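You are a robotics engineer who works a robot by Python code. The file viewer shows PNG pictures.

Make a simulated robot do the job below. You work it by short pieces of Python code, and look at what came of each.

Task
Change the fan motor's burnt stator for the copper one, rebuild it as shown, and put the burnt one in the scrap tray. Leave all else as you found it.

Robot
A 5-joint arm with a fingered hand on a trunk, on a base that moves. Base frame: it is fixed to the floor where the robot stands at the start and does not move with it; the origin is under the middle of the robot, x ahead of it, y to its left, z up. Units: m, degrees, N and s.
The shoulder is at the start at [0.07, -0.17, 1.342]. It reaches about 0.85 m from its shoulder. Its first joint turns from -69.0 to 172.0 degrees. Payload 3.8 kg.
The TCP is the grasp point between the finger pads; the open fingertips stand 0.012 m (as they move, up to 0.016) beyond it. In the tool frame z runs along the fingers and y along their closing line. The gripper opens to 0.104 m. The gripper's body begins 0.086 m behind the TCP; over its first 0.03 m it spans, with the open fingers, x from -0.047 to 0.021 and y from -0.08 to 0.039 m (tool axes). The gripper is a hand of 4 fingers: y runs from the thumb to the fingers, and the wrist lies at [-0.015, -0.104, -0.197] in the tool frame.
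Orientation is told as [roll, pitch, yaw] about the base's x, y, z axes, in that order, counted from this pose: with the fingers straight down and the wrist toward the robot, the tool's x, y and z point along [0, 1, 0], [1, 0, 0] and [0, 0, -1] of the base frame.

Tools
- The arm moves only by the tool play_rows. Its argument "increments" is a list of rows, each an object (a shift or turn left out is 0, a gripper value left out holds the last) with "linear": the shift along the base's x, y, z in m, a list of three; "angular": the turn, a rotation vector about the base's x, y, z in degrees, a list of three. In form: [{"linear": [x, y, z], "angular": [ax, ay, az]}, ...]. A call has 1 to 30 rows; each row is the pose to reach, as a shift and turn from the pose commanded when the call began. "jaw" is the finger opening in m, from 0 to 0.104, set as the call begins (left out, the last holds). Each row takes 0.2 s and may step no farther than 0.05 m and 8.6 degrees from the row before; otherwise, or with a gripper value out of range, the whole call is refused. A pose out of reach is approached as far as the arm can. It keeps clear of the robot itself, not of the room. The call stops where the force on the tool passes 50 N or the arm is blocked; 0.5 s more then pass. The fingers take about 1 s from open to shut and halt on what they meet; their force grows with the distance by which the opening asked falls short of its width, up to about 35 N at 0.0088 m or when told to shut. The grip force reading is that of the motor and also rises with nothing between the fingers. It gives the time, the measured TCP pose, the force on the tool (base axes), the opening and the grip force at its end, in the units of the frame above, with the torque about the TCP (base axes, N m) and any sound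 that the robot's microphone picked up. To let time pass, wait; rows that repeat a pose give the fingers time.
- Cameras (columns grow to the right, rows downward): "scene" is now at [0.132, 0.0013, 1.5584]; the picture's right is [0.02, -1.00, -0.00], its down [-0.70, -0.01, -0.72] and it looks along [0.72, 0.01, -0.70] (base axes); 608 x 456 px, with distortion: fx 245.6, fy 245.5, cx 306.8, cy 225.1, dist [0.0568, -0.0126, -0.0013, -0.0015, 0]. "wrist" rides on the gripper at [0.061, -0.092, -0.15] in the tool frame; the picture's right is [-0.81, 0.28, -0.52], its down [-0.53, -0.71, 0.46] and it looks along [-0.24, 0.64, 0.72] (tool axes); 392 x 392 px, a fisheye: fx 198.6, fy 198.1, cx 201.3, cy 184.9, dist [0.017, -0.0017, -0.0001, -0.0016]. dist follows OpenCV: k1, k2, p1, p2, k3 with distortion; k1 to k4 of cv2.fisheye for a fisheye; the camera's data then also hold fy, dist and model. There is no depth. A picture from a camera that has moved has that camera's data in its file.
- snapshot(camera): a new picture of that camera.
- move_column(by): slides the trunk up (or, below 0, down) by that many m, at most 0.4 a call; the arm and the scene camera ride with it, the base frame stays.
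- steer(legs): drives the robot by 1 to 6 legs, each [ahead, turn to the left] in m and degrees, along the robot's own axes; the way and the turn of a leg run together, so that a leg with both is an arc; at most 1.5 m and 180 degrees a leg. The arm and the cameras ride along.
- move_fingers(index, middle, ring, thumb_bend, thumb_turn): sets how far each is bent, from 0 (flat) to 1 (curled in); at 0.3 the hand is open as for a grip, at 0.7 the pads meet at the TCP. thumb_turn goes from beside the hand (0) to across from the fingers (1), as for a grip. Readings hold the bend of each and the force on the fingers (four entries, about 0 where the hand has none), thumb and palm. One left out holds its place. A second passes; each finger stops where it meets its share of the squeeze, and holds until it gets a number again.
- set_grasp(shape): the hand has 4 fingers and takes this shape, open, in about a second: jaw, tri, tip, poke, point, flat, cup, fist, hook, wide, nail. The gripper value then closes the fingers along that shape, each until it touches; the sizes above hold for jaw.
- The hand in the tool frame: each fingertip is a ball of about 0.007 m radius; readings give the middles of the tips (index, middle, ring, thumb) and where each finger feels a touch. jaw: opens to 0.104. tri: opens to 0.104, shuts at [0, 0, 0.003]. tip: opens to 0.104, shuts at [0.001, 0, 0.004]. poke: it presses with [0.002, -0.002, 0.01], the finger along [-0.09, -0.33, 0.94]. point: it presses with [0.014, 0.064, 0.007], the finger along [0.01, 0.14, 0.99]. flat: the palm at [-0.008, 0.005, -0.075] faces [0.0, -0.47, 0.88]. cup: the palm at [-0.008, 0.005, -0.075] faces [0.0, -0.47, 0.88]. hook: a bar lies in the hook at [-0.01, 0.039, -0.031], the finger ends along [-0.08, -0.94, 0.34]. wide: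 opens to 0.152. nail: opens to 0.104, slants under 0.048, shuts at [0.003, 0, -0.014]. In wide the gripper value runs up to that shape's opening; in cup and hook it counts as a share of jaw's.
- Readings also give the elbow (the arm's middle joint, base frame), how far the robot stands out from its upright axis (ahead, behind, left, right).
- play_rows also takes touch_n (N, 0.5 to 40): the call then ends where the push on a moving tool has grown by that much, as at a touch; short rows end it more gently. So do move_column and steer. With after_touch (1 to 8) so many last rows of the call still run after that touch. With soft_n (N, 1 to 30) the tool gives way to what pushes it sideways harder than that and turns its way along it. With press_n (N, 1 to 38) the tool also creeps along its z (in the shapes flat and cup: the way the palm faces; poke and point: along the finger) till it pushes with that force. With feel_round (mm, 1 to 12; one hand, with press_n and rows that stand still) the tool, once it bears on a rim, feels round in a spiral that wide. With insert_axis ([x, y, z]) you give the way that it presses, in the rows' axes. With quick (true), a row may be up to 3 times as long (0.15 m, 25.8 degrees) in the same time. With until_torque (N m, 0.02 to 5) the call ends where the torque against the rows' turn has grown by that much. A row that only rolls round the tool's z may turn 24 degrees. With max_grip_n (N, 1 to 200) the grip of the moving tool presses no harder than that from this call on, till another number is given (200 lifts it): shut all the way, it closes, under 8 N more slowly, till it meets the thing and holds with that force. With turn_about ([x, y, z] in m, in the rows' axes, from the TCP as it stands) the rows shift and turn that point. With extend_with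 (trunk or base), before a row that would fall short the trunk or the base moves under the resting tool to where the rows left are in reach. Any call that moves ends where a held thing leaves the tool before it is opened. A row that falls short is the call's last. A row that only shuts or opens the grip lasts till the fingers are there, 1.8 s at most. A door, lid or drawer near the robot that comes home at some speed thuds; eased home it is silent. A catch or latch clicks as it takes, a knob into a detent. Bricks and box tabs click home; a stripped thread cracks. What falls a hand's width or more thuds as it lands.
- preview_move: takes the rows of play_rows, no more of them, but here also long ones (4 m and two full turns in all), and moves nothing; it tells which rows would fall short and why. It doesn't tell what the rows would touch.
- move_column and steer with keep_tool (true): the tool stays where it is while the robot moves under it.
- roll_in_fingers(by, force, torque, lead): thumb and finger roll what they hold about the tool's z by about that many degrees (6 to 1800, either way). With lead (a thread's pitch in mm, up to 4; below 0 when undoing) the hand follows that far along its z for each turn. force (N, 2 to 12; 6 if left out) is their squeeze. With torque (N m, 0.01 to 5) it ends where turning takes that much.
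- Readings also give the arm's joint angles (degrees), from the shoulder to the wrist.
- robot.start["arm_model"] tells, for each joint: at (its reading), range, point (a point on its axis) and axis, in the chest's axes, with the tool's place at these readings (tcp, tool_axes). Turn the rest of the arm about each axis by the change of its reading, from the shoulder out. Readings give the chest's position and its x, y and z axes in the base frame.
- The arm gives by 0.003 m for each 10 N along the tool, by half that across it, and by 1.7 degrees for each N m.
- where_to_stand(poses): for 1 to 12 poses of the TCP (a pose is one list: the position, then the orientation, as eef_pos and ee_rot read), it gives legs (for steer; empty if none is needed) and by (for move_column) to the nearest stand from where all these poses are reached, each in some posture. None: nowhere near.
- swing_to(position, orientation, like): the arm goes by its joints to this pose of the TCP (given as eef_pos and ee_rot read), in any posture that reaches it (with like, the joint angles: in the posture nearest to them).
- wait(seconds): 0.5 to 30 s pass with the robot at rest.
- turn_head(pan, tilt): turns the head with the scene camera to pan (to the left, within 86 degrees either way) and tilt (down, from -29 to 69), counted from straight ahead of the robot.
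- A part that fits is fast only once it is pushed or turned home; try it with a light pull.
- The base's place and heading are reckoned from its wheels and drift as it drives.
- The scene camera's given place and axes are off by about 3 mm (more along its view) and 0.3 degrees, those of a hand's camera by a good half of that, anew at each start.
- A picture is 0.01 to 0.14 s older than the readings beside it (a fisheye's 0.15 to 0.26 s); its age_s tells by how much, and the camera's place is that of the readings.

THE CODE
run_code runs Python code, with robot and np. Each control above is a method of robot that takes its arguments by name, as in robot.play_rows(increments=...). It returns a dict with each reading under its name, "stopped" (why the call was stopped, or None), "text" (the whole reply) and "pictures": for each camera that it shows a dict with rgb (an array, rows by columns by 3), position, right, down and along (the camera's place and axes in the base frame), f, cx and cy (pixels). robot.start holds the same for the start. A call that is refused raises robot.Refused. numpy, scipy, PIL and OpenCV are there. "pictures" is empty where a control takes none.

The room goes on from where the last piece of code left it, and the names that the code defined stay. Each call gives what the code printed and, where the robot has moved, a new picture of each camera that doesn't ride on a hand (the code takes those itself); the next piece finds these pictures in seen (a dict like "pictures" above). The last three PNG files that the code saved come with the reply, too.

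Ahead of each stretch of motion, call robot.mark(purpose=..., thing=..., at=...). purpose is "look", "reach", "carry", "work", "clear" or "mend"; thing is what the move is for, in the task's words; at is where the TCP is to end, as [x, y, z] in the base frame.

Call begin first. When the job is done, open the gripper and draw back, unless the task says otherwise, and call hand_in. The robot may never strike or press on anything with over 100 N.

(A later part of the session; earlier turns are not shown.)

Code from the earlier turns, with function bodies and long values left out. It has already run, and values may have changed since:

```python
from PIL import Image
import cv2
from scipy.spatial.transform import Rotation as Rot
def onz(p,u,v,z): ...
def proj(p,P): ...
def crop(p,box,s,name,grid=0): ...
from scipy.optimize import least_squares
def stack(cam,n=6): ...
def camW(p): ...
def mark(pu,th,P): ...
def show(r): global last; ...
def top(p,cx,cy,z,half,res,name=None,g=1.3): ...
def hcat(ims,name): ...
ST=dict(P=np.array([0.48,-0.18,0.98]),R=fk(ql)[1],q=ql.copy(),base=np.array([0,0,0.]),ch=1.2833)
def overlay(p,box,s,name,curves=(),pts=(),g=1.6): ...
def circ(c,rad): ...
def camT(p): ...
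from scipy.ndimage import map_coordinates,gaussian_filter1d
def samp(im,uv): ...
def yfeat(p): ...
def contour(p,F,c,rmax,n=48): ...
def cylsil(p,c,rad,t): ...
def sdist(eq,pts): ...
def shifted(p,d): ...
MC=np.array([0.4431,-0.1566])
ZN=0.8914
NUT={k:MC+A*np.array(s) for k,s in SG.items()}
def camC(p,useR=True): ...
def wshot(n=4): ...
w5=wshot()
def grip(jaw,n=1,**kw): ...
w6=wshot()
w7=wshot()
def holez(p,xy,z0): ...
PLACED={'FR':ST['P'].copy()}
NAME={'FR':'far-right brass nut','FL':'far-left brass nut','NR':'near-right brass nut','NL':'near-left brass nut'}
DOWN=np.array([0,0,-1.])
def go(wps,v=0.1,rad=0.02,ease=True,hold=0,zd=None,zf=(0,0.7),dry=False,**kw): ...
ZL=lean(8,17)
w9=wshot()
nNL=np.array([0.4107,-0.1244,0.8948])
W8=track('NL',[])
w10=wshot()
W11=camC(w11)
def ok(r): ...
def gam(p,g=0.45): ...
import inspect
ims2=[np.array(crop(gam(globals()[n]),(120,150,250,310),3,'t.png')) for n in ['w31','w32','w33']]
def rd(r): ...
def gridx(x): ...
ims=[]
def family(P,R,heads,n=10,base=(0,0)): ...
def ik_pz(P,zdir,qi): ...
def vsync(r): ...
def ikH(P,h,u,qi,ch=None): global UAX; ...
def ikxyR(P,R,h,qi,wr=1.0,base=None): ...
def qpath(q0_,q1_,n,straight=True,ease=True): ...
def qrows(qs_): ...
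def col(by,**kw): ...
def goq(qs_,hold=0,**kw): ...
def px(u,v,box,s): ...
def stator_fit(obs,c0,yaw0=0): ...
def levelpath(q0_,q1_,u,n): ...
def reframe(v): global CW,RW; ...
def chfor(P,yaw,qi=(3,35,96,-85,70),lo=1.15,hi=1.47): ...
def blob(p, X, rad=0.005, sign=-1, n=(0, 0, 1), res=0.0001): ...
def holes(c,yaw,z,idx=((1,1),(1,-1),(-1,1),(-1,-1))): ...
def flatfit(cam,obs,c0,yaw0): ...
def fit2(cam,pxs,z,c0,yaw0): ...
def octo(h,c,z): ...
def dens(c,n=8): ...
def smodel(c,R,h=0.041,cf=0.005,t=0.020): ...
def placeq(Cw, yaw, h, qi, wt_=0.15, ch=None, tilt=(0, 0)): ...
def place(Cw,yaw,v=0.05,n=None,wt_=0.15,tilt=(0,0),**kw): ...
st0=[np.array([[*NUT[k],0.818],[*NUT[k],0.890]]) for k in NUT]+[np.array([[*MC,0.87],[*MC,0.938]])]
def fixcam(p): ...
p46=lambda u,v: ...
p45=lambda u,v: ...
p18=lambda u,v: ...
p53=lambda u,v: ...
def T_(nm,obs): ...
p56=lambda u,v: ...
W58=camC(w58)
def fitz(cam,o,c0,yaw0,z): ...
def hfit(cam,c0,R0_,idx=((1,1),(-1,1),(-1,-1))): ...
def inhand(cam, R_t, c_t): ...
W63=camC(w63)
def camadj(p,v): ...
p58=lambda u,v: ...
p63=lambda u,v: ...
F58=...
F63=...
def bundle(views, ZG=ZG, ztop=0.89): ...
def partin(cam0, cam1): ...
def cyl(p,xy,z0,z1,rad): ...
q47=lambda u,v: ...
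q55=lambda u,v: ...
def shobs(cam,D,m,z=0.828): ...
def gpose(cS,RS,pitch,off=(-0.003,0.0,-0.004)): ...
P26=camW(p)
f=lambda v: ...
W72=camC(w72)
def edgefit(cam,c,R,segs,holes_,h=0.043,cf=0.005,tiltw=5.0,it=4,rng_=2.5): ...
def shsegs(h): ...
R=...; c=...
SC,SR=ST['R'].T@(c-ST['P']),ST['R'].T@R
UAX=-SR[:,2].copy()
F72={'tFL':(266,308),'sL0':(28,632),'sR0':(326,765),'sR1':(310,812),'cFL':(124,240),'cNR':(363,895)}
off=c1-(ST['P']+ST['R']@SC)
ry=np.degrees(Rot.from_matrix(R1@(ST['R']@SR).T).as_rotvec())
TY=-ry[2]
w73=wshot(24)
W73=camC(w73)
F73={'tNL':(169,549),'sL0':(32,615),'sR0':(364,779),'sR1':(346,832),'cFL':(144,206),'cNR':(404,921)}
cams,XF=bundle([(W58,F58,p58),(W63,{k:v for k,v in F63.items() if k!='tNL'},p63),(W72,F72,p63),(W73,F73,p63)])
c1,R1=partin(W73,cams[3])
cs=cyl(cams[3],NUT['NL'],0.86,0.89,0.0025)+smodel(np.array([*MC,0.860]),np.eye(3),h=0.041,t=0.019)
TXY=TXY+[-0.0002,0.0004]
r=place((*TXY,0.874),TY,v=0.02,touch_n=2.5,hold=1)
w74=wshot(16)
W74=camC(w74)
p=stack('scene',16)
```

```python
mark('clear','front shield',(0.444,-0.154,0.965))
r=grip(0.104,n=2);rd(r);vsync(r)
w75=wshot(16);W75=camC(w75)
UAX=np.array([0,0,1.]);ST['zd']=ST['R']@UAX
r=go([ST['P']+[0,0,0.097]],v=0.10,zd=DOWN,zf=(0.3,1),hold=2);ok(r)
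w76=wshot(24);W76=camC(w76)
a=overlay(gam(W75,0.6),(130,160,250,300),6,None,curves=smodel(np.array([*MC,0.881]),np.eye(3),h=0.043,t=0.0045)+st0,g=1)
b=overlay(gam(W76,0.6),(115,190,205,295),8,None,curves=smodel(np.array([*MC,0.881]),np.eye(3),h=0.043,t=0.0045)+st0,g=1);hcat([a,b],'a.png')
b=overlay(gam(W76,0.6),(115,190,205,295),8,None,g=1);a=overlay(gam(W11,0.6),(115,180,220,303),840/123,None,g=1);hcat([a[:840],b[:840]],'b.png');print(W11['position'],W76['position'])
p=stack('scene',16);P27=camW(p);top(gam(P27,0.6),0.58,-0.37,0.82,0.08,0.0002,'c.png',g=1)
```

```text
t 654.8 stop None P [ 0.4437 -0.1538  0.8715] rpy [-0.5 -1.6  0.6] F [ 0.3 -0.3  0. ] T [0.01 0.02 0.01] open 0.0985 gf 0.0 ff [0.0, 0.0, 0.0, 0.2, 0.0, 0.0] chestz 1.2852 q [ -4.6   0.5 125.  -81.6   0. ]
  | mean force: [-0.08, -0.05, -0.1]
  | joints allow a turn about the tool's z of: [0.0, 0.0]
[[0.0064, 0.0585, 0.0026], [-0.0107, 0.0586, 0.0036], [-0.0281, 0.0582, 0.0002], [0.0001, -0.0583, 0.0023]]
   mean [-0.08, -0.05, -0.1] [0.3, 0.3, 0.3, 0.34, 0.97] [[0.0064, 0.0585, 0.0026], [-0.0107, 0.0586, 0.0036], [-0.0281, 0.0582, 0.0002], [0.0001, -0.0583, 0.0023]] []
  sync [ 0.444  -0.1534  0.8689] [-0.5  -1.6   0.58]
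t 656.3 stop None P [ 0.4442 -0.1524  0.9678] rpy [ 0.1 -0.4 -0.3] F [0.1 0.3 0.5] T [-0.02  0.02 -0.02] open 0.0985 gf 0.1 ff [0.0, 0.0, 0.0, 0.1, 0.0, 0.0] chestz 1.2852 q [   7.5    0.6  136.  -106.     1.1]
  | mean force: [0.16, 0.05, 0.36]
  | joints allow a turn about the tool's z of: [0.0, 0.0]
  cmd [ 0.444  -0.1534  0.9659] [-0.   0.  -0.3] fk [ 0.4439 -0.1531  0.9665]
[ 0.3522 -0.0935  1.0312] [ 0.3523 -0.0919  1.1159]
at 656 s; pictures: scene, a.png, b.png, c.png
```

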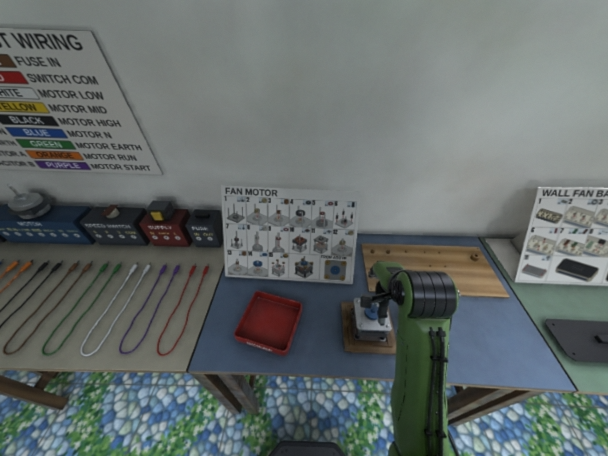

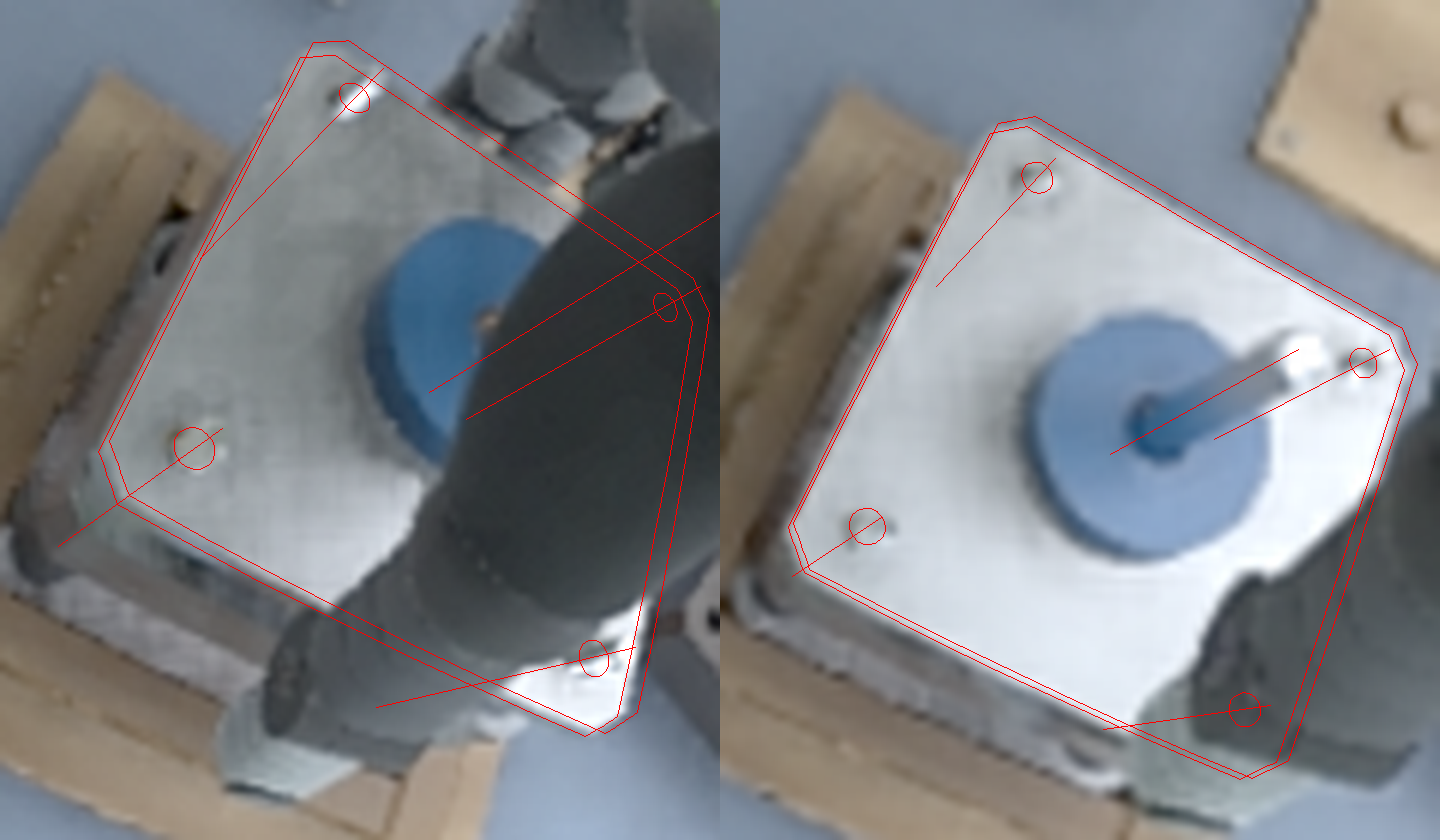

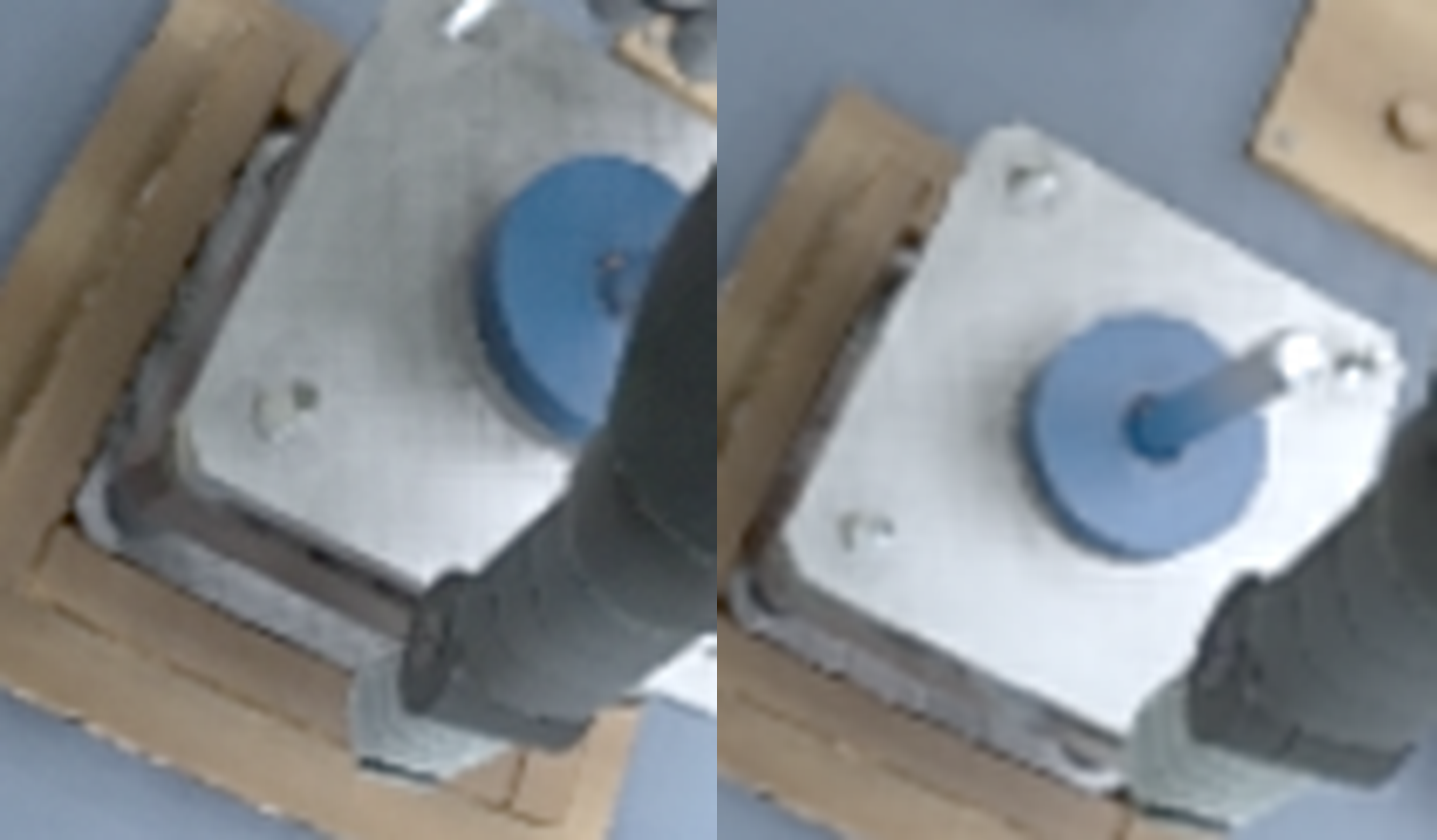

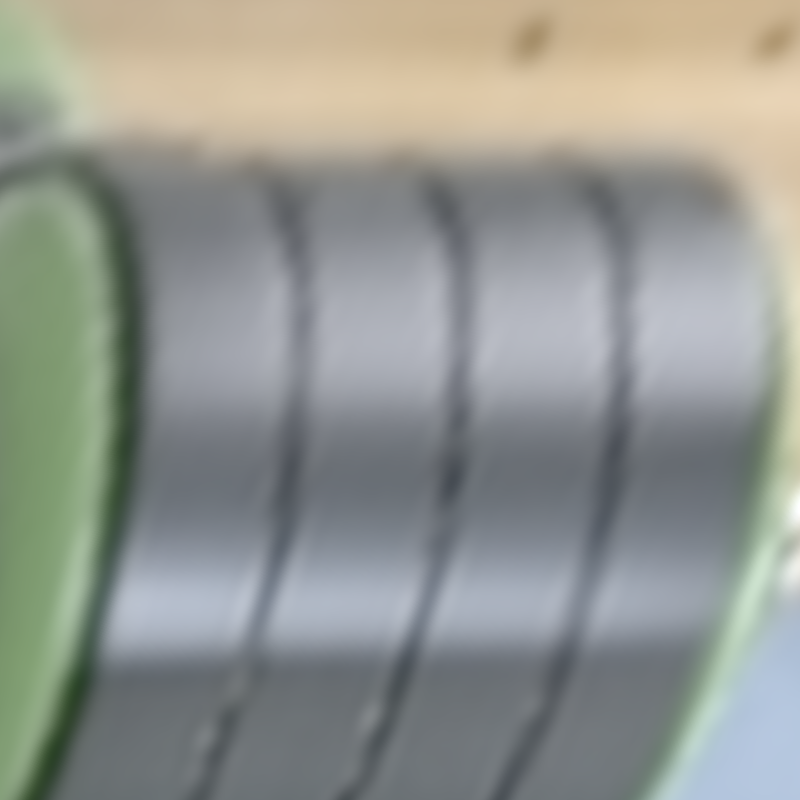

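```python
ims=[np.array(crop(gam(w_,0.6),(140,170,250,290),4.5,'t.png')) for w_ in (w5,w6,w8)]
ims2=[np.array(crop(gam(w_,0.6),(140,170,250,290),4.5,'t.png')) for w_ in (w7,w9,w10)]
Image.fromarray(np.vstack([np.hstack(ims),np.hstack(ims2)])).save('a.png')
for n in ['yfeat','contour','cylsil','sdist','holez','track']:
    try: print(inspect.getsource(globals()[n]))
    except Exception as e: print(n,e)
print(PLACED,NAME,ZL,nNL,ZN)
top(gam(P26,0.6),0.58,-0.37,0.82,0.08,0.0002,'b.png',g=1)
```

```text
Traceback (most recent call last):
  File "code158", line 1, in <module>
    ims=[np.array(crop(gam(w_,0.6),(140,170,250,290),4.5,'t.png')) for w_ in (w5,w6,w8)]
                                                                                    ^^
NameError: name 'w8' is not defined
at 656 s; pictures: none, as the robot has not moved
```

```python
ims=[np.array(crop(gam(w_,0.6),(140,170,250,290),4.5,'a.png')) for w_ in (w5,w6,W8)]
ims2=[np.array(crop(gam(w_,0.6),(140,170,250,290),4.5,'a.png')) for w_ in (w7,w9,w10)]
Image.fromarray(np.vstack([np.hstack(ims),np.hstack(ims2)])).save('a.png')
print(PLACED,NAME,ZL,nNL,ZN)
p=stack('scene',16);P27=camW(p);crop(gam(p,0.6),(380,255,470,320),10,'b.png')
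```

```text
{'FR': array([ 0.5804, -0.4196,  0.8208]), 'NR': array([ 0.5845, -0.3851,  0.8211]), 'FL': array([ 0.5899, -0.3493,  0.8206]), 'NL': array([ 0.595 , -0.315 ,  0.8215])} {'FR': 'far-right brass nut', 'FL': 'far-left brass nut', 'NR': 'near-right brass nut', 'NL': 'near-left brass nut'} [ 0.0407 -0.1331 -0.9903] [ 0.4107 -0.1244  0.8948] 0.8914
at 656 s; pictures: a.png, b.png
```

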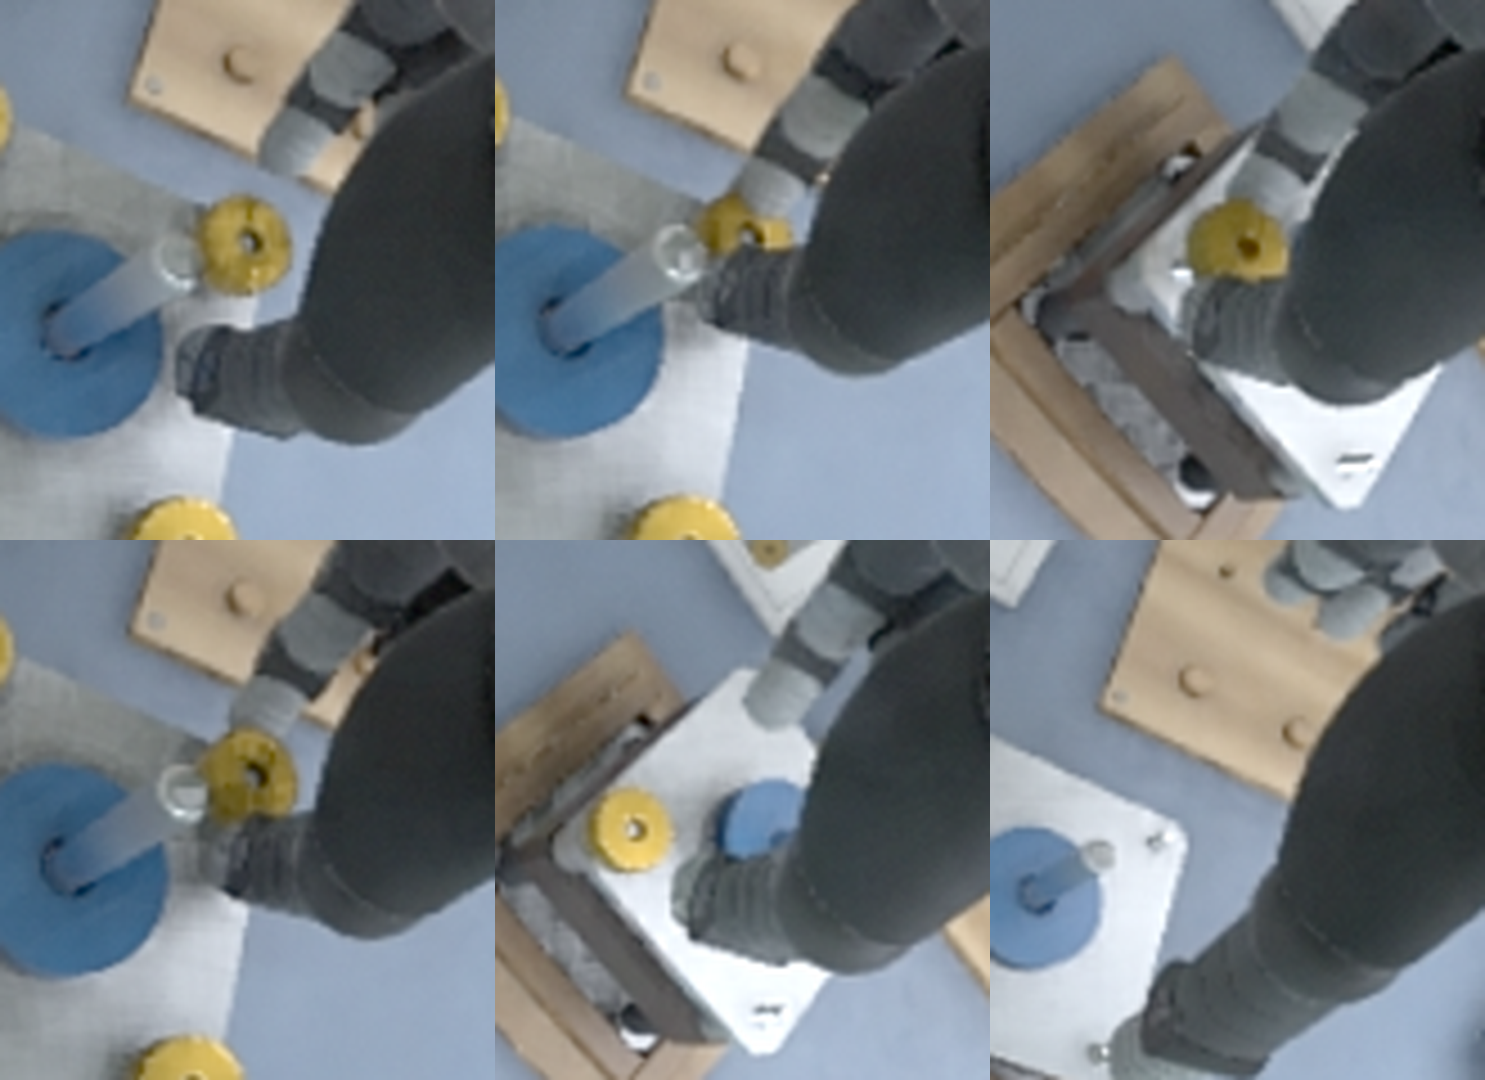

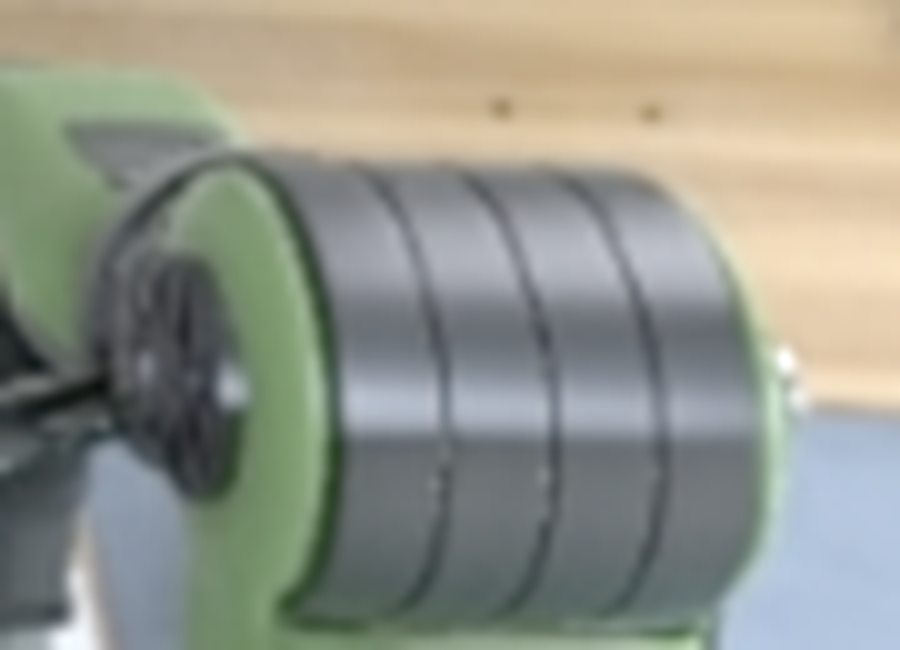

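```python
def nutfit(cam,xy,ztop,rad=0.01035,t=0.006,freez=False):
    F=yfeat(cam);xy=np.array(xy,float);z=ztop
    for it in range(2):
        con=contour(cam,F,(*xy,z-.002),0.016)
        f=lambda v:sdist(cylsil(cam,(v[0],v[1],v[2] if freez else ztop),rad,t),con)
        rr=least_squares(f,np.r_[xy,z],x_scale=0.001,loss='soft_l1',f_scale=.4);xy=rr.x[:2];z=rr.x[2] if freez else ztop
    return xy,z,len(con),np.median(np.abs(rr.fun))
mark('reach','brass thumb nut 1',(0.595,-0.315,0.821))
r=robot.set_grasp(shape='tip');show(r)
r=go([(0.50,-0.22,0.965),(0.59,-0.312,0.90),(0.595,-0.315,0.853)],v=0.15,rad=0.06,jaw=0.034,hold=2,max_grip_n=5);ok(r);rd(r)
w77=wshot(12);W77=camC(w77)
top(gam(W77,0.6),0.585,-0.36,0.82,0.09,0.0002,'a.png',g=1)
print(nutfit(W77,(0.595,-0.315),0.82),nutfit(W77,(0.595,-0.315),0.82,freez=True))
```

```text
t 657.2 stop None P [ 0.4441 -0.1525  0.9675] rpy [ 0.1 -0.3 -0.4] F [ 0.4 -0.4  0.1] T [ 0.02 -0.01  0.01] open 0.0968 gf 0.1 ff [0.0, 0.0, 0.0, 0.0, 0.0, 0.0] chestz 1.2852 q [   7.5    0.6  135.9 -106.     1.1]
t 660.0 stop None P [ 0.5961 -0.3149  0.8542] rpy [  0.1   0.  -28.1] F [0.3 0.8 0.5] T [ 0.01 -0.    0.01] open 0.0344 gf 0.1 ff [0.1, 0.0, 0.0, 0.0, 0.0, 0.0] chestz 1.2852 q [ 21.2  17.1  85.8 -74.1  27.3]
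  | mean force: [0.28, 0.34, -0.07]
  | joints allow a turn about the tool's z of: [0.0, 0.0]
  cmd [ 0.595 -0.315  0.853] [  0.   -0.  -28.1] fk [ 0.5958 -0.3146  0.8528]
   mean [0.28, 0.34, -0.07] [0.57, 0.93, 0.95, 0.57, 1.0] [[-0.0006, 0.0244, 0.004], [-0.0086, -0.0046, -0.0469], [-0.0244, -0.0067, -0.0551], [-0.0003, -0.0248, 0.0031]] []
(array([ 0.5923, -0.3121]), 0.82, 42, np.float64(0.25864911367627563)) (array([ 0.5928, -0.3127]), np.float64(0.8187490369074204), 47, np.float64(0.3366669081135356))
at 660 s; pictures: scene, a.png
```

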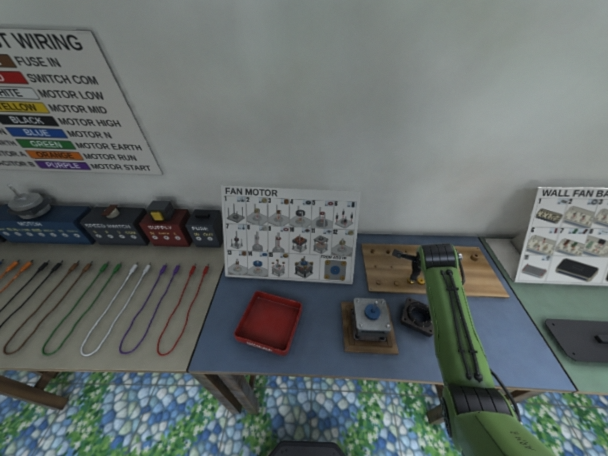

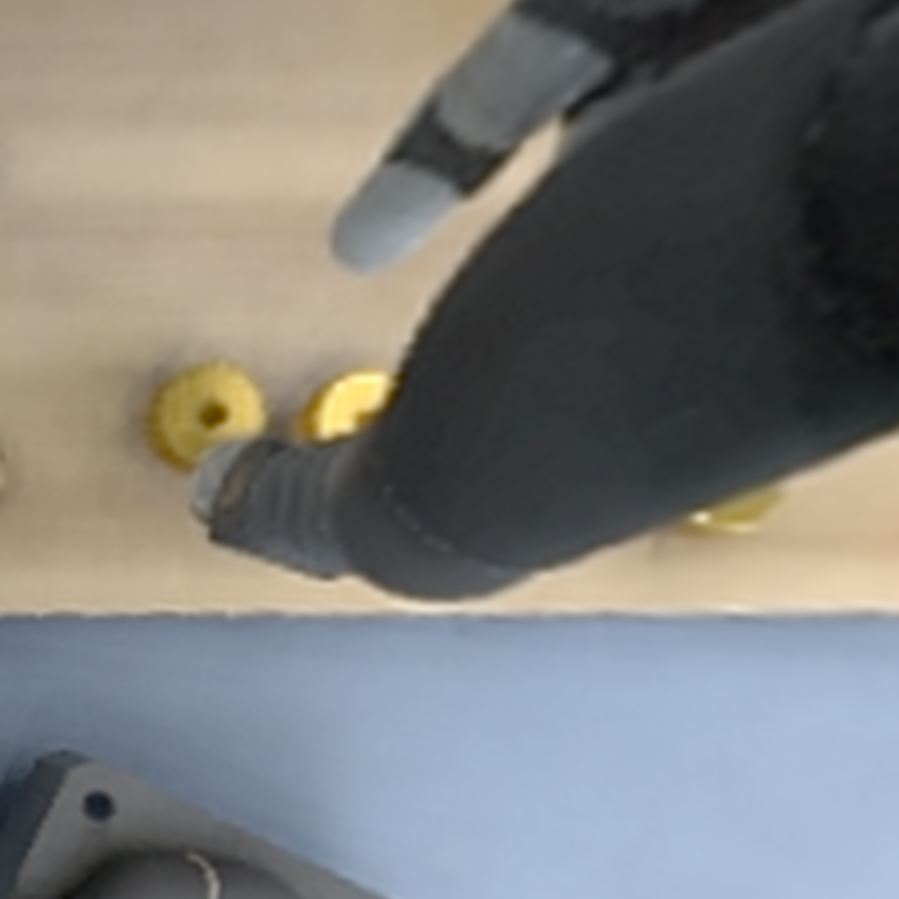

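```python
def hole_t(w_,z_t,xy0=(0,0)):
    # the nut's bore in the tool frame, at the tool depth z_t of its top
    T=camT(w_);g=np.asarray(T['rgb'],float)[...,:2].mean(2);uv=proj(T,(*xy0,z_t))[0]
    for it in range(6):
        a,b=np.meshgrid(np.arange(-5,5.1,.25),np.arange(-5,5.1,.25));pts=np.stack([uv[0]+a,uv[1]+b],-1);v=samp(g,pts);rr_=np.hypot(a,b)
        bg=np.median(v[(rr_>3.7)&(rr_<4.8)]);wt=np.clip(bg*0.75-v,0,None)*(rr_<4.2);uv=(pts*wt[...,None]).sum((0,1))/wt.sum()
    return onz(T,*uv,z_t),uv
def picknut(xy,z=0.821):
    r=go([(*xy,z+0.008)],v=0.06);ok(r)
    r=go([(*xy,z)],v=0.02,ease=False,touch_n=3,hold=1);ok(r)
    w=wshot(8);Wc=camC(w);n=nutfit(Wc,xy,0.82,freez=True);print('nut before closing, tool frame',(ST['R'].T@(np.array([*n[0],n[1]])-ST['P'])*1000).round(1),n[2:])
    r=grip(0.0,n=2,max_grip_n=5);rd(r);return w,r
w78,r=picknut((0.5925,-0.3125))
w79=wshot(12)
assert 0.012<r['opening']<0.024
mark('carry','brass thumb nut 1',(*NUT['FR'],0.896))
S1=np.array([*(NUT['FR']+[0.0003,-0.0003]),0.913])
r=go([ST['P']+[0,0,0.05],(0.51,-0.225,0.925),S1],v=0.13,rad=0.04,hold=2);ok(r);rd(r)
w80=wshot(24);W80=camC(w80)
hcat([overlay(gam(camC(w_),0.6),(160,185,235,260),7,None,g=1) for w_ in (w78,w79)],'b.png')
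overlay(gam(W80,0.6),(130,180,240,290),9,'a.png',curves=cyl(W80,NUT['FR'],0.881,0.89,0.0025)+[circ((*MC,0.94),0.004)]+smodel(np.array([*MC,0.881]),np.eye(3),h=0.043,t=0.0045)[:1],g=1)
for w_ in (w7,w79,w80): print(hole_t(w_,0.001))
```

```text
t 661.0 stop None P [ 0.5919 -0.3125  0.8307] rpy [  0.1  -0.2 -26.7] F [ 0.5 -0.4  0.9] T [-0.01 -0.02  0.  ] open 0.0344 gf 0.1 ff [0.1, 0.0, 0.0, 0.0, 0.0, 0.0] chestz 1.2852 q [ 19.5  16.6  83.6 -69.6  26.5]
  | joints allow a turn about the tool's z of: [0.0, 0.0]
  cmd [ 0.5925 -0.3125  0.829 ] [  0.   -0.  -26.8] fk [ 0.5922 -0.3127  0.8296]
t 662.1 stop None P [ 0.5915 -0.3137  0.8226] rpy [  0.1  -0.2 -26.3] F [ 0.8 -0.2 -0.2] T [0.02 0.02 0.01] open 0.0344 gf 0.1 ff [0.1, 0.1, 0.0, 0.0, 0.0, 0.0] chestz 1.2852 q [ 19.3  16.4  82.2 -68.   26.2]
  | joints allow a turn about the tool's z of: [0.0, 0.0]
  cmd [ 0.5925 -0.3125  0.821 ] [ -0.   -0.  -26.4] fk [ 0.592  -0.3126  0.8209]
nut before closing, tool frame [ 3.8 -5.5 -6.6] (48, np.float64(0.19133226498069433))
t 663.6 stop None P [ 0.5915 -0.3137  0.8226] rpy [  0.1  -0.2 -26.3] F [-0.2 -0.3  0.5] T [-0.02 -0.01  0.01] open 0.0191 gf 5.0 ff [4.0, 0.0, 0.1, 0.0, 3.9, 0.0] chestz 1.2852 q [ 19.3  16.4  82.2 -68.   26.2]
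  | mean force: [0.07, 0.04, 0.27]
  | touch: [[-0.0009, 0.0114, 0.0046], -, -, [0.0009, -0.0086, 0.0024]]
  | joints allow a turn about the tool's z of: [0.0, 0.0]
[[0.0006, 0.0162, 0.0031], [-0.0076, -0.0043, -0.051], [-0.0246, -0.0069, -0.0588], [0.0, -0.0149, 0.003]]
   mean [0.07, 0.04, 0.27] [0.63, 0.95, 0.97, 0.63, 1.0] [[0.0006, 0.0162, 0.0031], [-0.0076, -0.0043, -0.051], [-0.0246, -0.0069, -0.0588], [0.0, -0.0149, 0.003]] ['touch: [[-0.0009, 0.0114, 0.0046], -, -, [0.0009, -0.0086, 0.0024]]']
t 666.0 stop None P [ 0.4764 -0.1901  0.916 ] rpy [ 0.  -0.4 -8.5] F [-0.1  0.   0.6] T [-0.   -0.01  0.01] open 0.017 gf 3.2 ff [2.9, 0.0, 0.0, 0.0, 2.8, 0.0] chestz 1.2852 q [  5.2   6.5 124.6 -92.8  10.7]
  | mean force: [-0.07, 0.55, -0.56]
  | touch: [[-0.0012, 0.0117, 0.004], -, -, [0.0005, -0.0086, 0.0024]]
  | joints allow a turn about the tool's z of: [0.0, 0.0]
  cmd [ 0.4764 -0.1899  0.913 ] [ 0.  -0.  -8.7] fk [ 0.4759 -0.1896  0.9136]
   mean [-0.07, 0.55, -0.56] [0.63, 0.98, 0.99, 0.63, 1.0] [[0.0006, 0.0162, 0.0031], [-0.0073, -0.0036, -0.054], [-0.0253, -0.0053, -0.0618], [-0.0001, -0.0164, 0.0025]] ['touch: [[-0.0012, 0.0117, 0.004], -, -, [0.0005, -0.0086, 0.0024]]']
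(array([0.001 , 0.0016, 0.001 ]), array([197.0328, 221.3274]))
(array([-0.    , -0.0016,  0.001 ]), array([196.9815, 224.66  ]))
(array([ 0.0007, -0.0015,  0.001 ]), array([196.3976, 224.1988]))
at 666 s; pictures: scene, b.png, a.png
```

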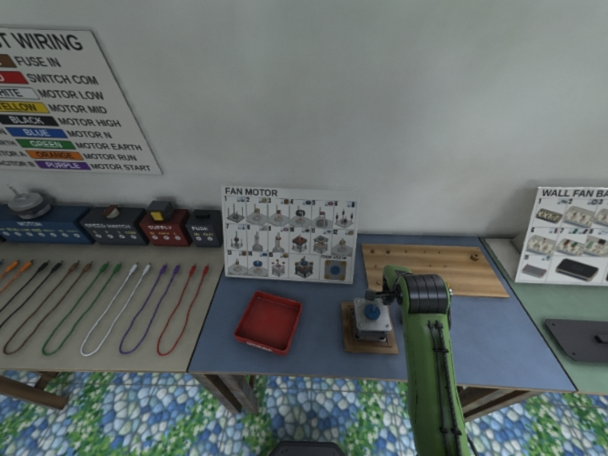

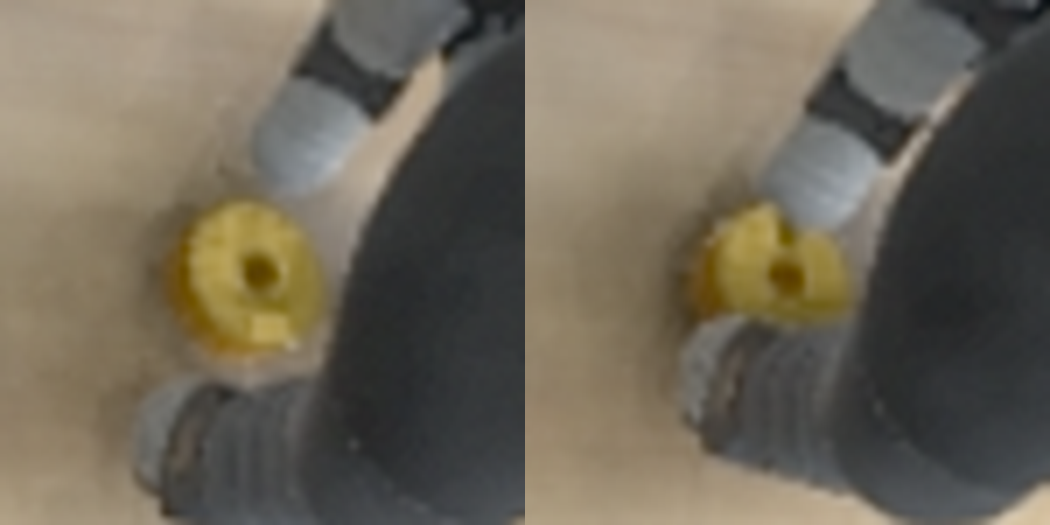

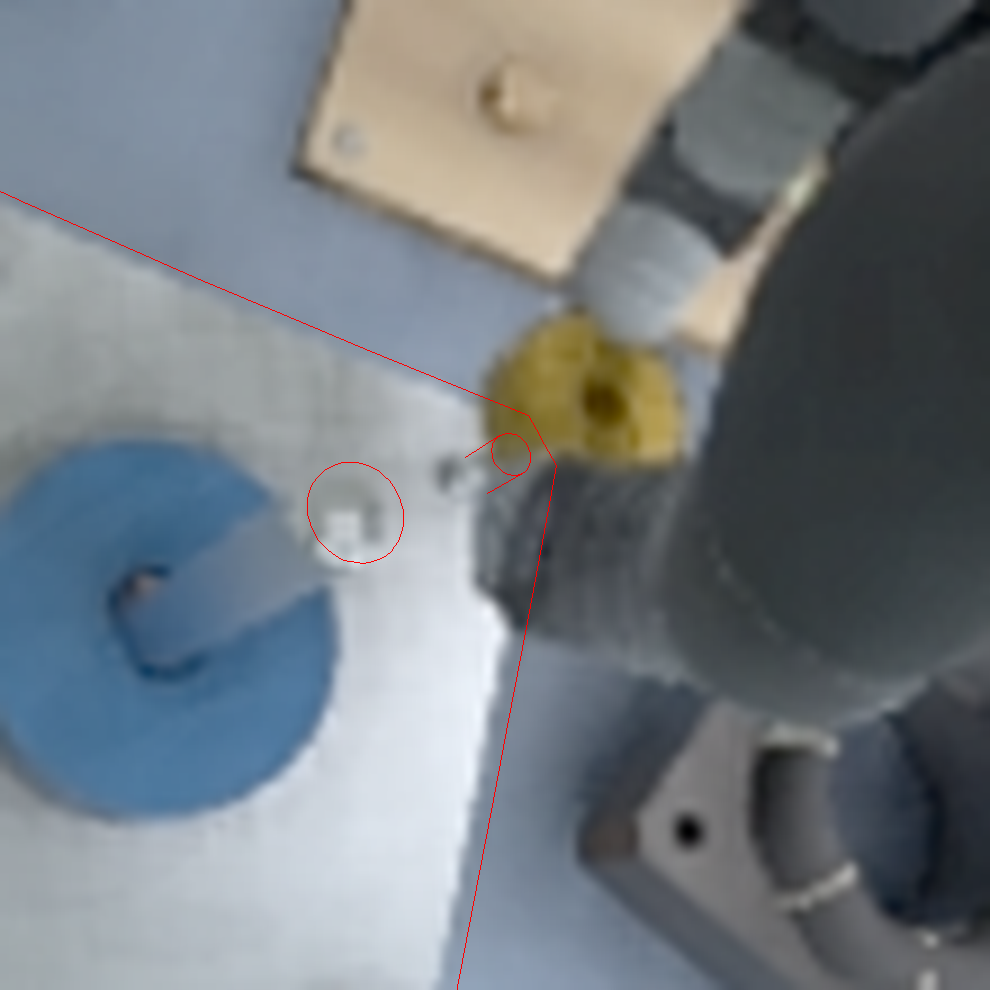

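```python
def curveobs(cam,curves,rng_=3.0,thr=0.3):
    G=cv2.GaussianBlur(np.asarray(cam['rgb'],np.float32),(0,0),0.5);obs=[]
    for ci,cv_ in enumerate(curves):
        uvs=proj(cam,cv_);ds=np.gradient(uvs,axis=0)
        for X,uv,d in zip(cv_,uvs,ds):
            nn=np.array([-d[1],d[0]])/np.linalg.norm(d);s=np.arange(-rng_,rng_+.01,0.1)
            pr=np.array([map_coordinates(G[...,k],[uv[1]+s*nn[1],uv[0]+s*nn[0]],order=1) for k in range(3)])
            g=gaussian_filter1d(np.linalg.norm(np.gradient(pr,axis=1),axis=0),4);k=g.argmax()
            if 2<k<len(s)-3 and g[k]>thr: obs.append((X,uv+s[k]*nn,nn,ci))
    return obs
def line(a,b,n): return np.linspace(a,b,n)
def handmask(cam):
    im=np.asarray(cam['rgb'],float);return im
def bluemask(cam):
    im=np.asarray(cam['rgb'],float);return (im[...,2]-im[...,0])/(im.sum(2)/3+10)
def capcon(cam,zc=0.894):
    F=bluemask(cam);uv0=proj(cam,(*MC,zc))[0];out=[];im=np.asarray(cam['rgb'],float)
    for X in circ((*MC,zc),0.019):
        uv=proj(cam,X)[0];d=(uv-uv0);Ld=np.linalg.norm(d);d/=Ld;s=np.arange(Ld-5,Ld+6,0.1);v=samp(F,uv0+s[:,None]*d);hi=v[:10].mean();lo=v[-10:].mean();br=samp(im.mean(2),uv0+s[-10:,None]*d).mean()
        if hi-lo<0.25 or br<0.9*np.median(samp(im.mean(2),proj(cam,circ((*MC,0.881),0.032)))): continue
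        bl=samp(im[...,0],uv0+s[:,None]*d);k=np.where(bl<(bl[:10].min()+bl[-10:].mean())/2)[0]
        if len(k): out.append(uv0+s[k[-1]]*d)
    return np.array(out)
def sqline(side,a,b,n,z=0.881,h=0.043):
    t=np.linspace(a,b,n);o=np.ones(n)
    return np.c_[{'F':(h*o,t),'N':(-h*o,t),'L':(t,h*o),'R':(t,-h*o)}[side]+(z*o,)]+[*MC,0]
def locshield(cam,curves,cap=(0.0188,0.8955,0.007),d0=(0,0,0.002),fitcap=False,extra=()):
    d=np.array(d0,float);cap=np.array(cap)
    for it in range(3):
        c1=shifted(cam,d);obs=curveobs(c1,curves);con=capcon(c1)
        def f(v):
            c2=shifted(cam,v[:3]);cp=cap+[v[3],v[4],0] if fitcap else cap
            return np.r_[[(proj(c2,X)[0]-uv)@nn for X,uv,nn,ci in obs],sdist(cylsil(c2,(*MC,cp[1]),cp[0],cp[2]),con) if len(con) else [],(v[2]-0.002)/0.003,v[3:]*1,np.concatenate([proj(c2,X)[0]-uv for X,uv in extra]) if extra else []]
        rr=least_squares(f,np.r_[d,0,0],x_scale=0.001,loss='soft_l1',f_scale=0.4);d=rr.x[:3]
    print('cam shift mm',(d*1000).round(2),'n',len(obs),len(con),'med',np.median(np.abs(rr.fun)).round(2),(cap+[*rr.x[3:],0]) if fitcap else '');return d
d76=locshield(W76,[sqline('F',-0.036,0.036,14),sqline('R',0.015,0.036,5),sqline('L',-0.03,0.03,12)],fitcap=True)
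d11=locshield(W11,[sqline('F',-0.0,0.036,8),sqline('L',-0.03,0.03,12)],fitcap=True)
d80=locshield(W80,[sqline('F',-0.025,0.036,14),sqline('R',-0.036,0.012,12)],fitcap=True)
```

```text
cam shift mm [ 0.96 -0.45  1.71] n 31 34 med 0.12 [0.0199 0.8927 0.007 ]
cam shift mm [-0.35  0.86  1.59] n 18 15 med 0.12 [0.0184 0.894  0.007 ]
cam shift mm [ 0.42 -1.97  1.53] n 24 27 med 0.12 [0.0195 0.8953 0.007 ]
at 666 s; pictures: none, as the robot has not moved
```

```python
CAP=(0.0194,0.894,0.007)
d80=locshield(W80,[sqline('F',-0.025,0.036,14),sqline('R',-0.036,0.012,12)],cap=CAP);C80=shifted(W80,d80)
ht,uv=hole_t(w80,0.0036);nW=ST['P']+ST['R']@ht+d80;print(ht,nW,(nW[:2]-NUT['FR'])*1000)
overlay(gam(C80,0.8),(130,200,220,270),11,'a.png',curves=cyl(C80,NUT['FR'],0.881,0.89,0.0025)+[circ((*NUT['FR'],0.881),0.00275),circ((*MC,0.94),0.004),circ((*MC,0.894),0.0194),circ(nW,0.0103),circ(nW-[0,0,0.006],0.0103)]+smodel(np.array([*MC,0.881]),np.eye(3),h=0.043,t=0.0045)[:1],g=1)
```

```text
cam shift mm [-0.06 -1.34  2.37] n 25 27 med 0.12 
[-0.0004  0.0001  0.0036] [ 0.4764 -0.1916  0.9118] [ 0.2971 -2.0012]
at 666 s; pictures: a.png
```

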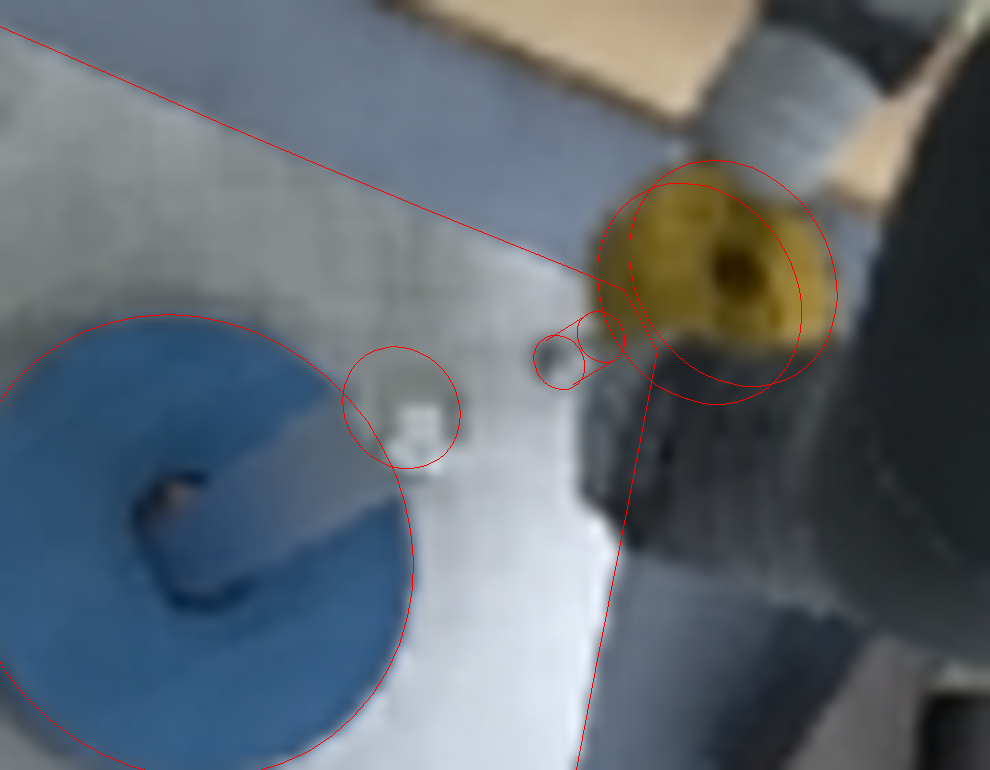

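```python
T1=ST['P'][:2]+[-0.0004,0.0019]
r=go([(*T1,0.905)],v=0.03,ease=False);ok(r)
r=go([(*T1,0.892)],v=0.01,ease=False,touch_n=1.5,hold=1);rd(r)
w81=wshot(24);W81=camC(w81)
d81=locshield(W81,[sqline('F',-0.02,0.036,14),sqline('R',-0.036,0.005,12)],cap=CAP);C81=shifted(W81,d81)
print(holez(C81,NUT['FR'],0.895),hole_t(w81,0.0036))
overlay(gam(C81,0.8),(130,200,220,270),11,'a.png',curves=[circ((*MC,0.94),0.004),circ((*MC,0.894),0.0194),circ((*NUT['FR'],ZN),0.0103)]+smodel(np.array([*MC,0.881]),np.eye(3),h=0.043,t=0.0045)[:1],g=1)
```

```text
t 666.8 stop None P [ 0.4753 -0.1878  0.9067] rpy [ 0.1 -0.3 -7.8] F [-0.1  0.2  0.1] T [0.01 0.03 0.01] open 0.017 gf 3.3 ff [2.9, 0.1, 0.1, 0.1, 2.9, 0.0] chestz 1.2852 q [  4.5   6.1 123.5 -91.1  10.2]
  | touch: [[-0.0005, 0.0115, 0.0034], -, -, [0.001, -0.0093, 0.003]]
  | joints allow a turn about the tool's z of: [0.0, 0.0]
  cmd [ 0.476 -0.188  0.905] [-0.  -0.  -8.1] fk [ 0.4762 -0.1874  0.9049]
t 668.6 stop stopped in row 6: the force on the tool changed by as much as was asked; the commanded pose now lies on the row's line, as far along as the tool got P [ 0.4772 -0.1875  0.897 ] rpy [ 0.1 -0.3 -7.8] F [-0.4  0.6 -0.4] T [0.01 0.   0.02] open 0.017 gf 2.4 ff [2.6, 0.0, 0.0, 0.0, 2.7, 0.0] chestz 1.2852 q [  3.7   6.2 122.5 -89.2  10.3]
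  | touch: [[-0.0008, 0.0115, 0.0036], -, -, [0.0012, -0.0093, 0.0035]]
  | joints allow a turn about the tool's z of: [0.0, 0.0]
  | stopped in row 6: the force on the tool changed by as much as was asked; the commanded pose now lies on the row's line, as far along as the tool got
  cmd [ 0.476  -0.188   0.8964] [ 0.  -0.  -7.9] fk [ 0.4765 -0.1884  0.8968]
   mean None [0.62, 0.98, 0.99, 0.63, 1.0] [[0.0006, 0.0162, 0.0031], [-0.0073, -0.0036, -0.054], [-0.0253, -0.0053, -0.0618], [-0.0001, -0.0164, 0.0025]] ['touch: [[-0.0008, 0.0115, 0.0036], -, -, [0.0012, -0.0093, 0.0035]]']
cam shift mm [ 0.14 -1.05  2.45] n 26 19 med 0.16 
(np.float64(0.8956499999999988), np.float64(0.7179681339758123), array([197.1417, 224.8401])) (array([-0.0013, -0.0001,  0.0036]), array([197.1405, 224.8432]))
at 669 s; pictures: scene, a.png
```

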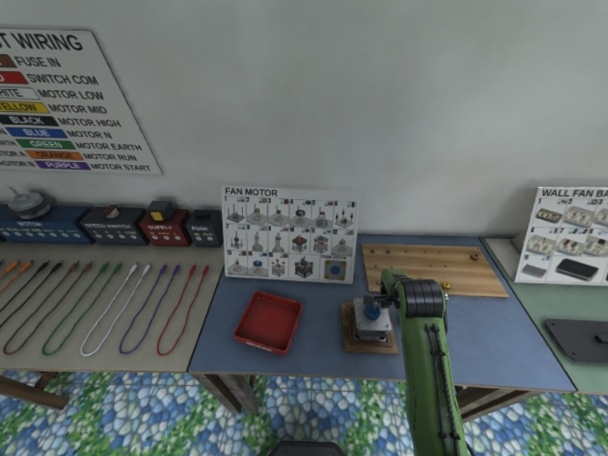

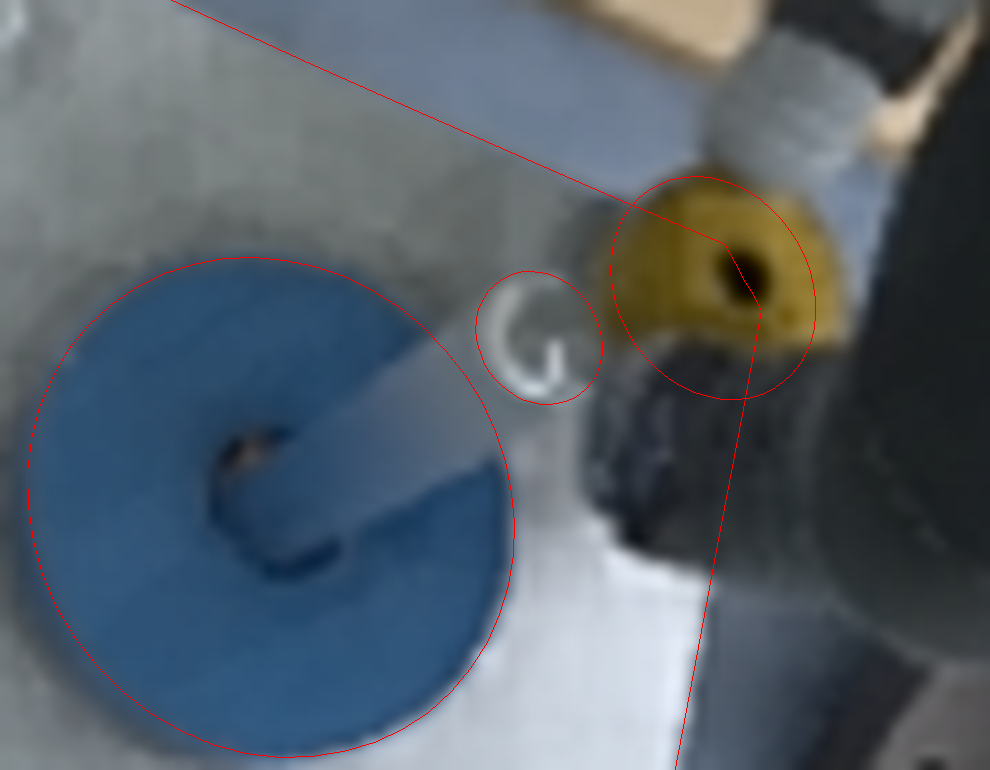

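```python
def nutz(k,curves,name='a.png'):
    w=wshot(16);Wc=camC(w);d=locshield(Wc,curves,cap=CAP);C=shifted(Wc,d);z,e,uv=holez(C,NUT[k],0.893);print('  nut top %.4f side %.2f px'%(z,e),uv.round(2))
    im=overlay(gam(C,0.7),(165,190,235,260),7,name,curves=[circ((*NUT[k],ZN),0.0103)],g=1);return im
def roll(by,force):
    r=robot.roll_in_fingers(by=by,force=force);show(r);return r
CV={'FR':[sqline('F',-0.02,0.036,14),sqline('R',-0.036,0.0,12)]}
mark('work','brass thumb nut 1',(*T1,0.894))
r=go([(*T1,0.894)],v=0.012,ease=False)
r=roll(380,6);a=nutz('FR',CV['FR'])
```

```text
t 669.0 stop None P [ 0.4769 -0.1881  0.8974] rpy [ 0.2 -0.3 -7.8] F [-1.  -1.2  1.9] T [-0.   -0.01  0.  ] open 0.0172 gf 3.6 ff [2.7, 0.1, 0.1, 0.0, 2.8, 0.1] chestz 1.2852 q [  3.6   6.1 122.3 -88.9  10.3]
  | touch: [[-0.0015, 0.0107, 0.0034], -, -, [-0.0009, -0.0095, 0.0027]]
  | joints allow a turn about the tool's z of: [0.0, 0.0]
  cmd [ 0.476 -0.188  0.894] [-0.  -0.  -7.9] fk [ 0.4766 -0.1878  0.8953]
t 689.5 stop None P [ 0.476  -0.1875  0.8956] rpy [ 0.2 -0.3 -7.8] F [ 0.4 -0.7 -0.4] T [0.01 0.02 0.01] open 0.0221 gf 0.0 ff [0.0, 0.0, 0.1, 0.1, 0.0, 0.1] chestz 1.2852 q [  3.5   6.1 122.2 -88.8  10.3]
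  | fingers rolled: 379.0
  | strokes: 10
cam shift mm [ 0.12 -0.35  2.82] n 26 15 med 0.13 
  nut top 0.8947 side 0.77 px [198.39 224.77]
at 689 s; pictures: scene, a.png
```

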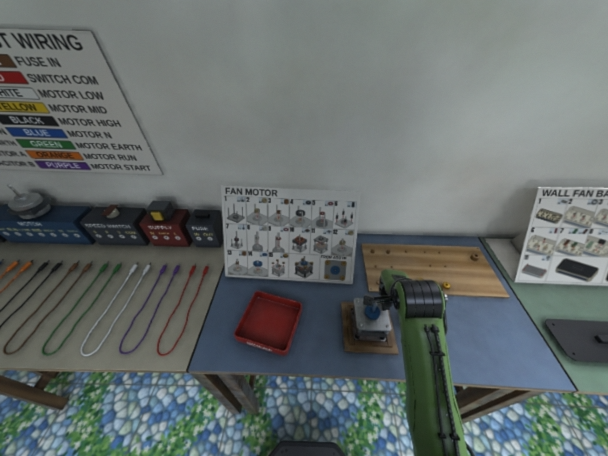

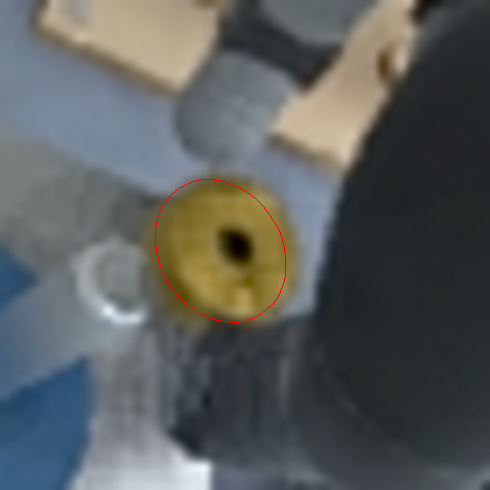

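```python
r=roll(450,6);b=nutz('FR',CV['FR'],None);hcat([a,b],'a.png')
```

```text
t 715.8 stop None P [ 0.4759 -0.1874  0.8955] rpy [ 0.1 -0.3 -8. ] F [-0.5 -0.3 -0.2] T [0.   0.   0.02] open 0.022 gf 0.0 ff [0.0, 0.1, 0.0, 0.0, 0.1, 0.1] chestz 1.2852 q [  3.5   6.1 122.2 -88.8  10.3]
  | mean force: [0.17, 0.1, 0.29]
  | fingers rolled: 453.0
  | strokes: 12
cam shift mm [-0.03 -0.41  2.75] n 26 15 med 0.18 
  nut top 0.8941 side 0.67 px [198.01 224.7 ]
at 716 s; pictures: scene, a.png
```

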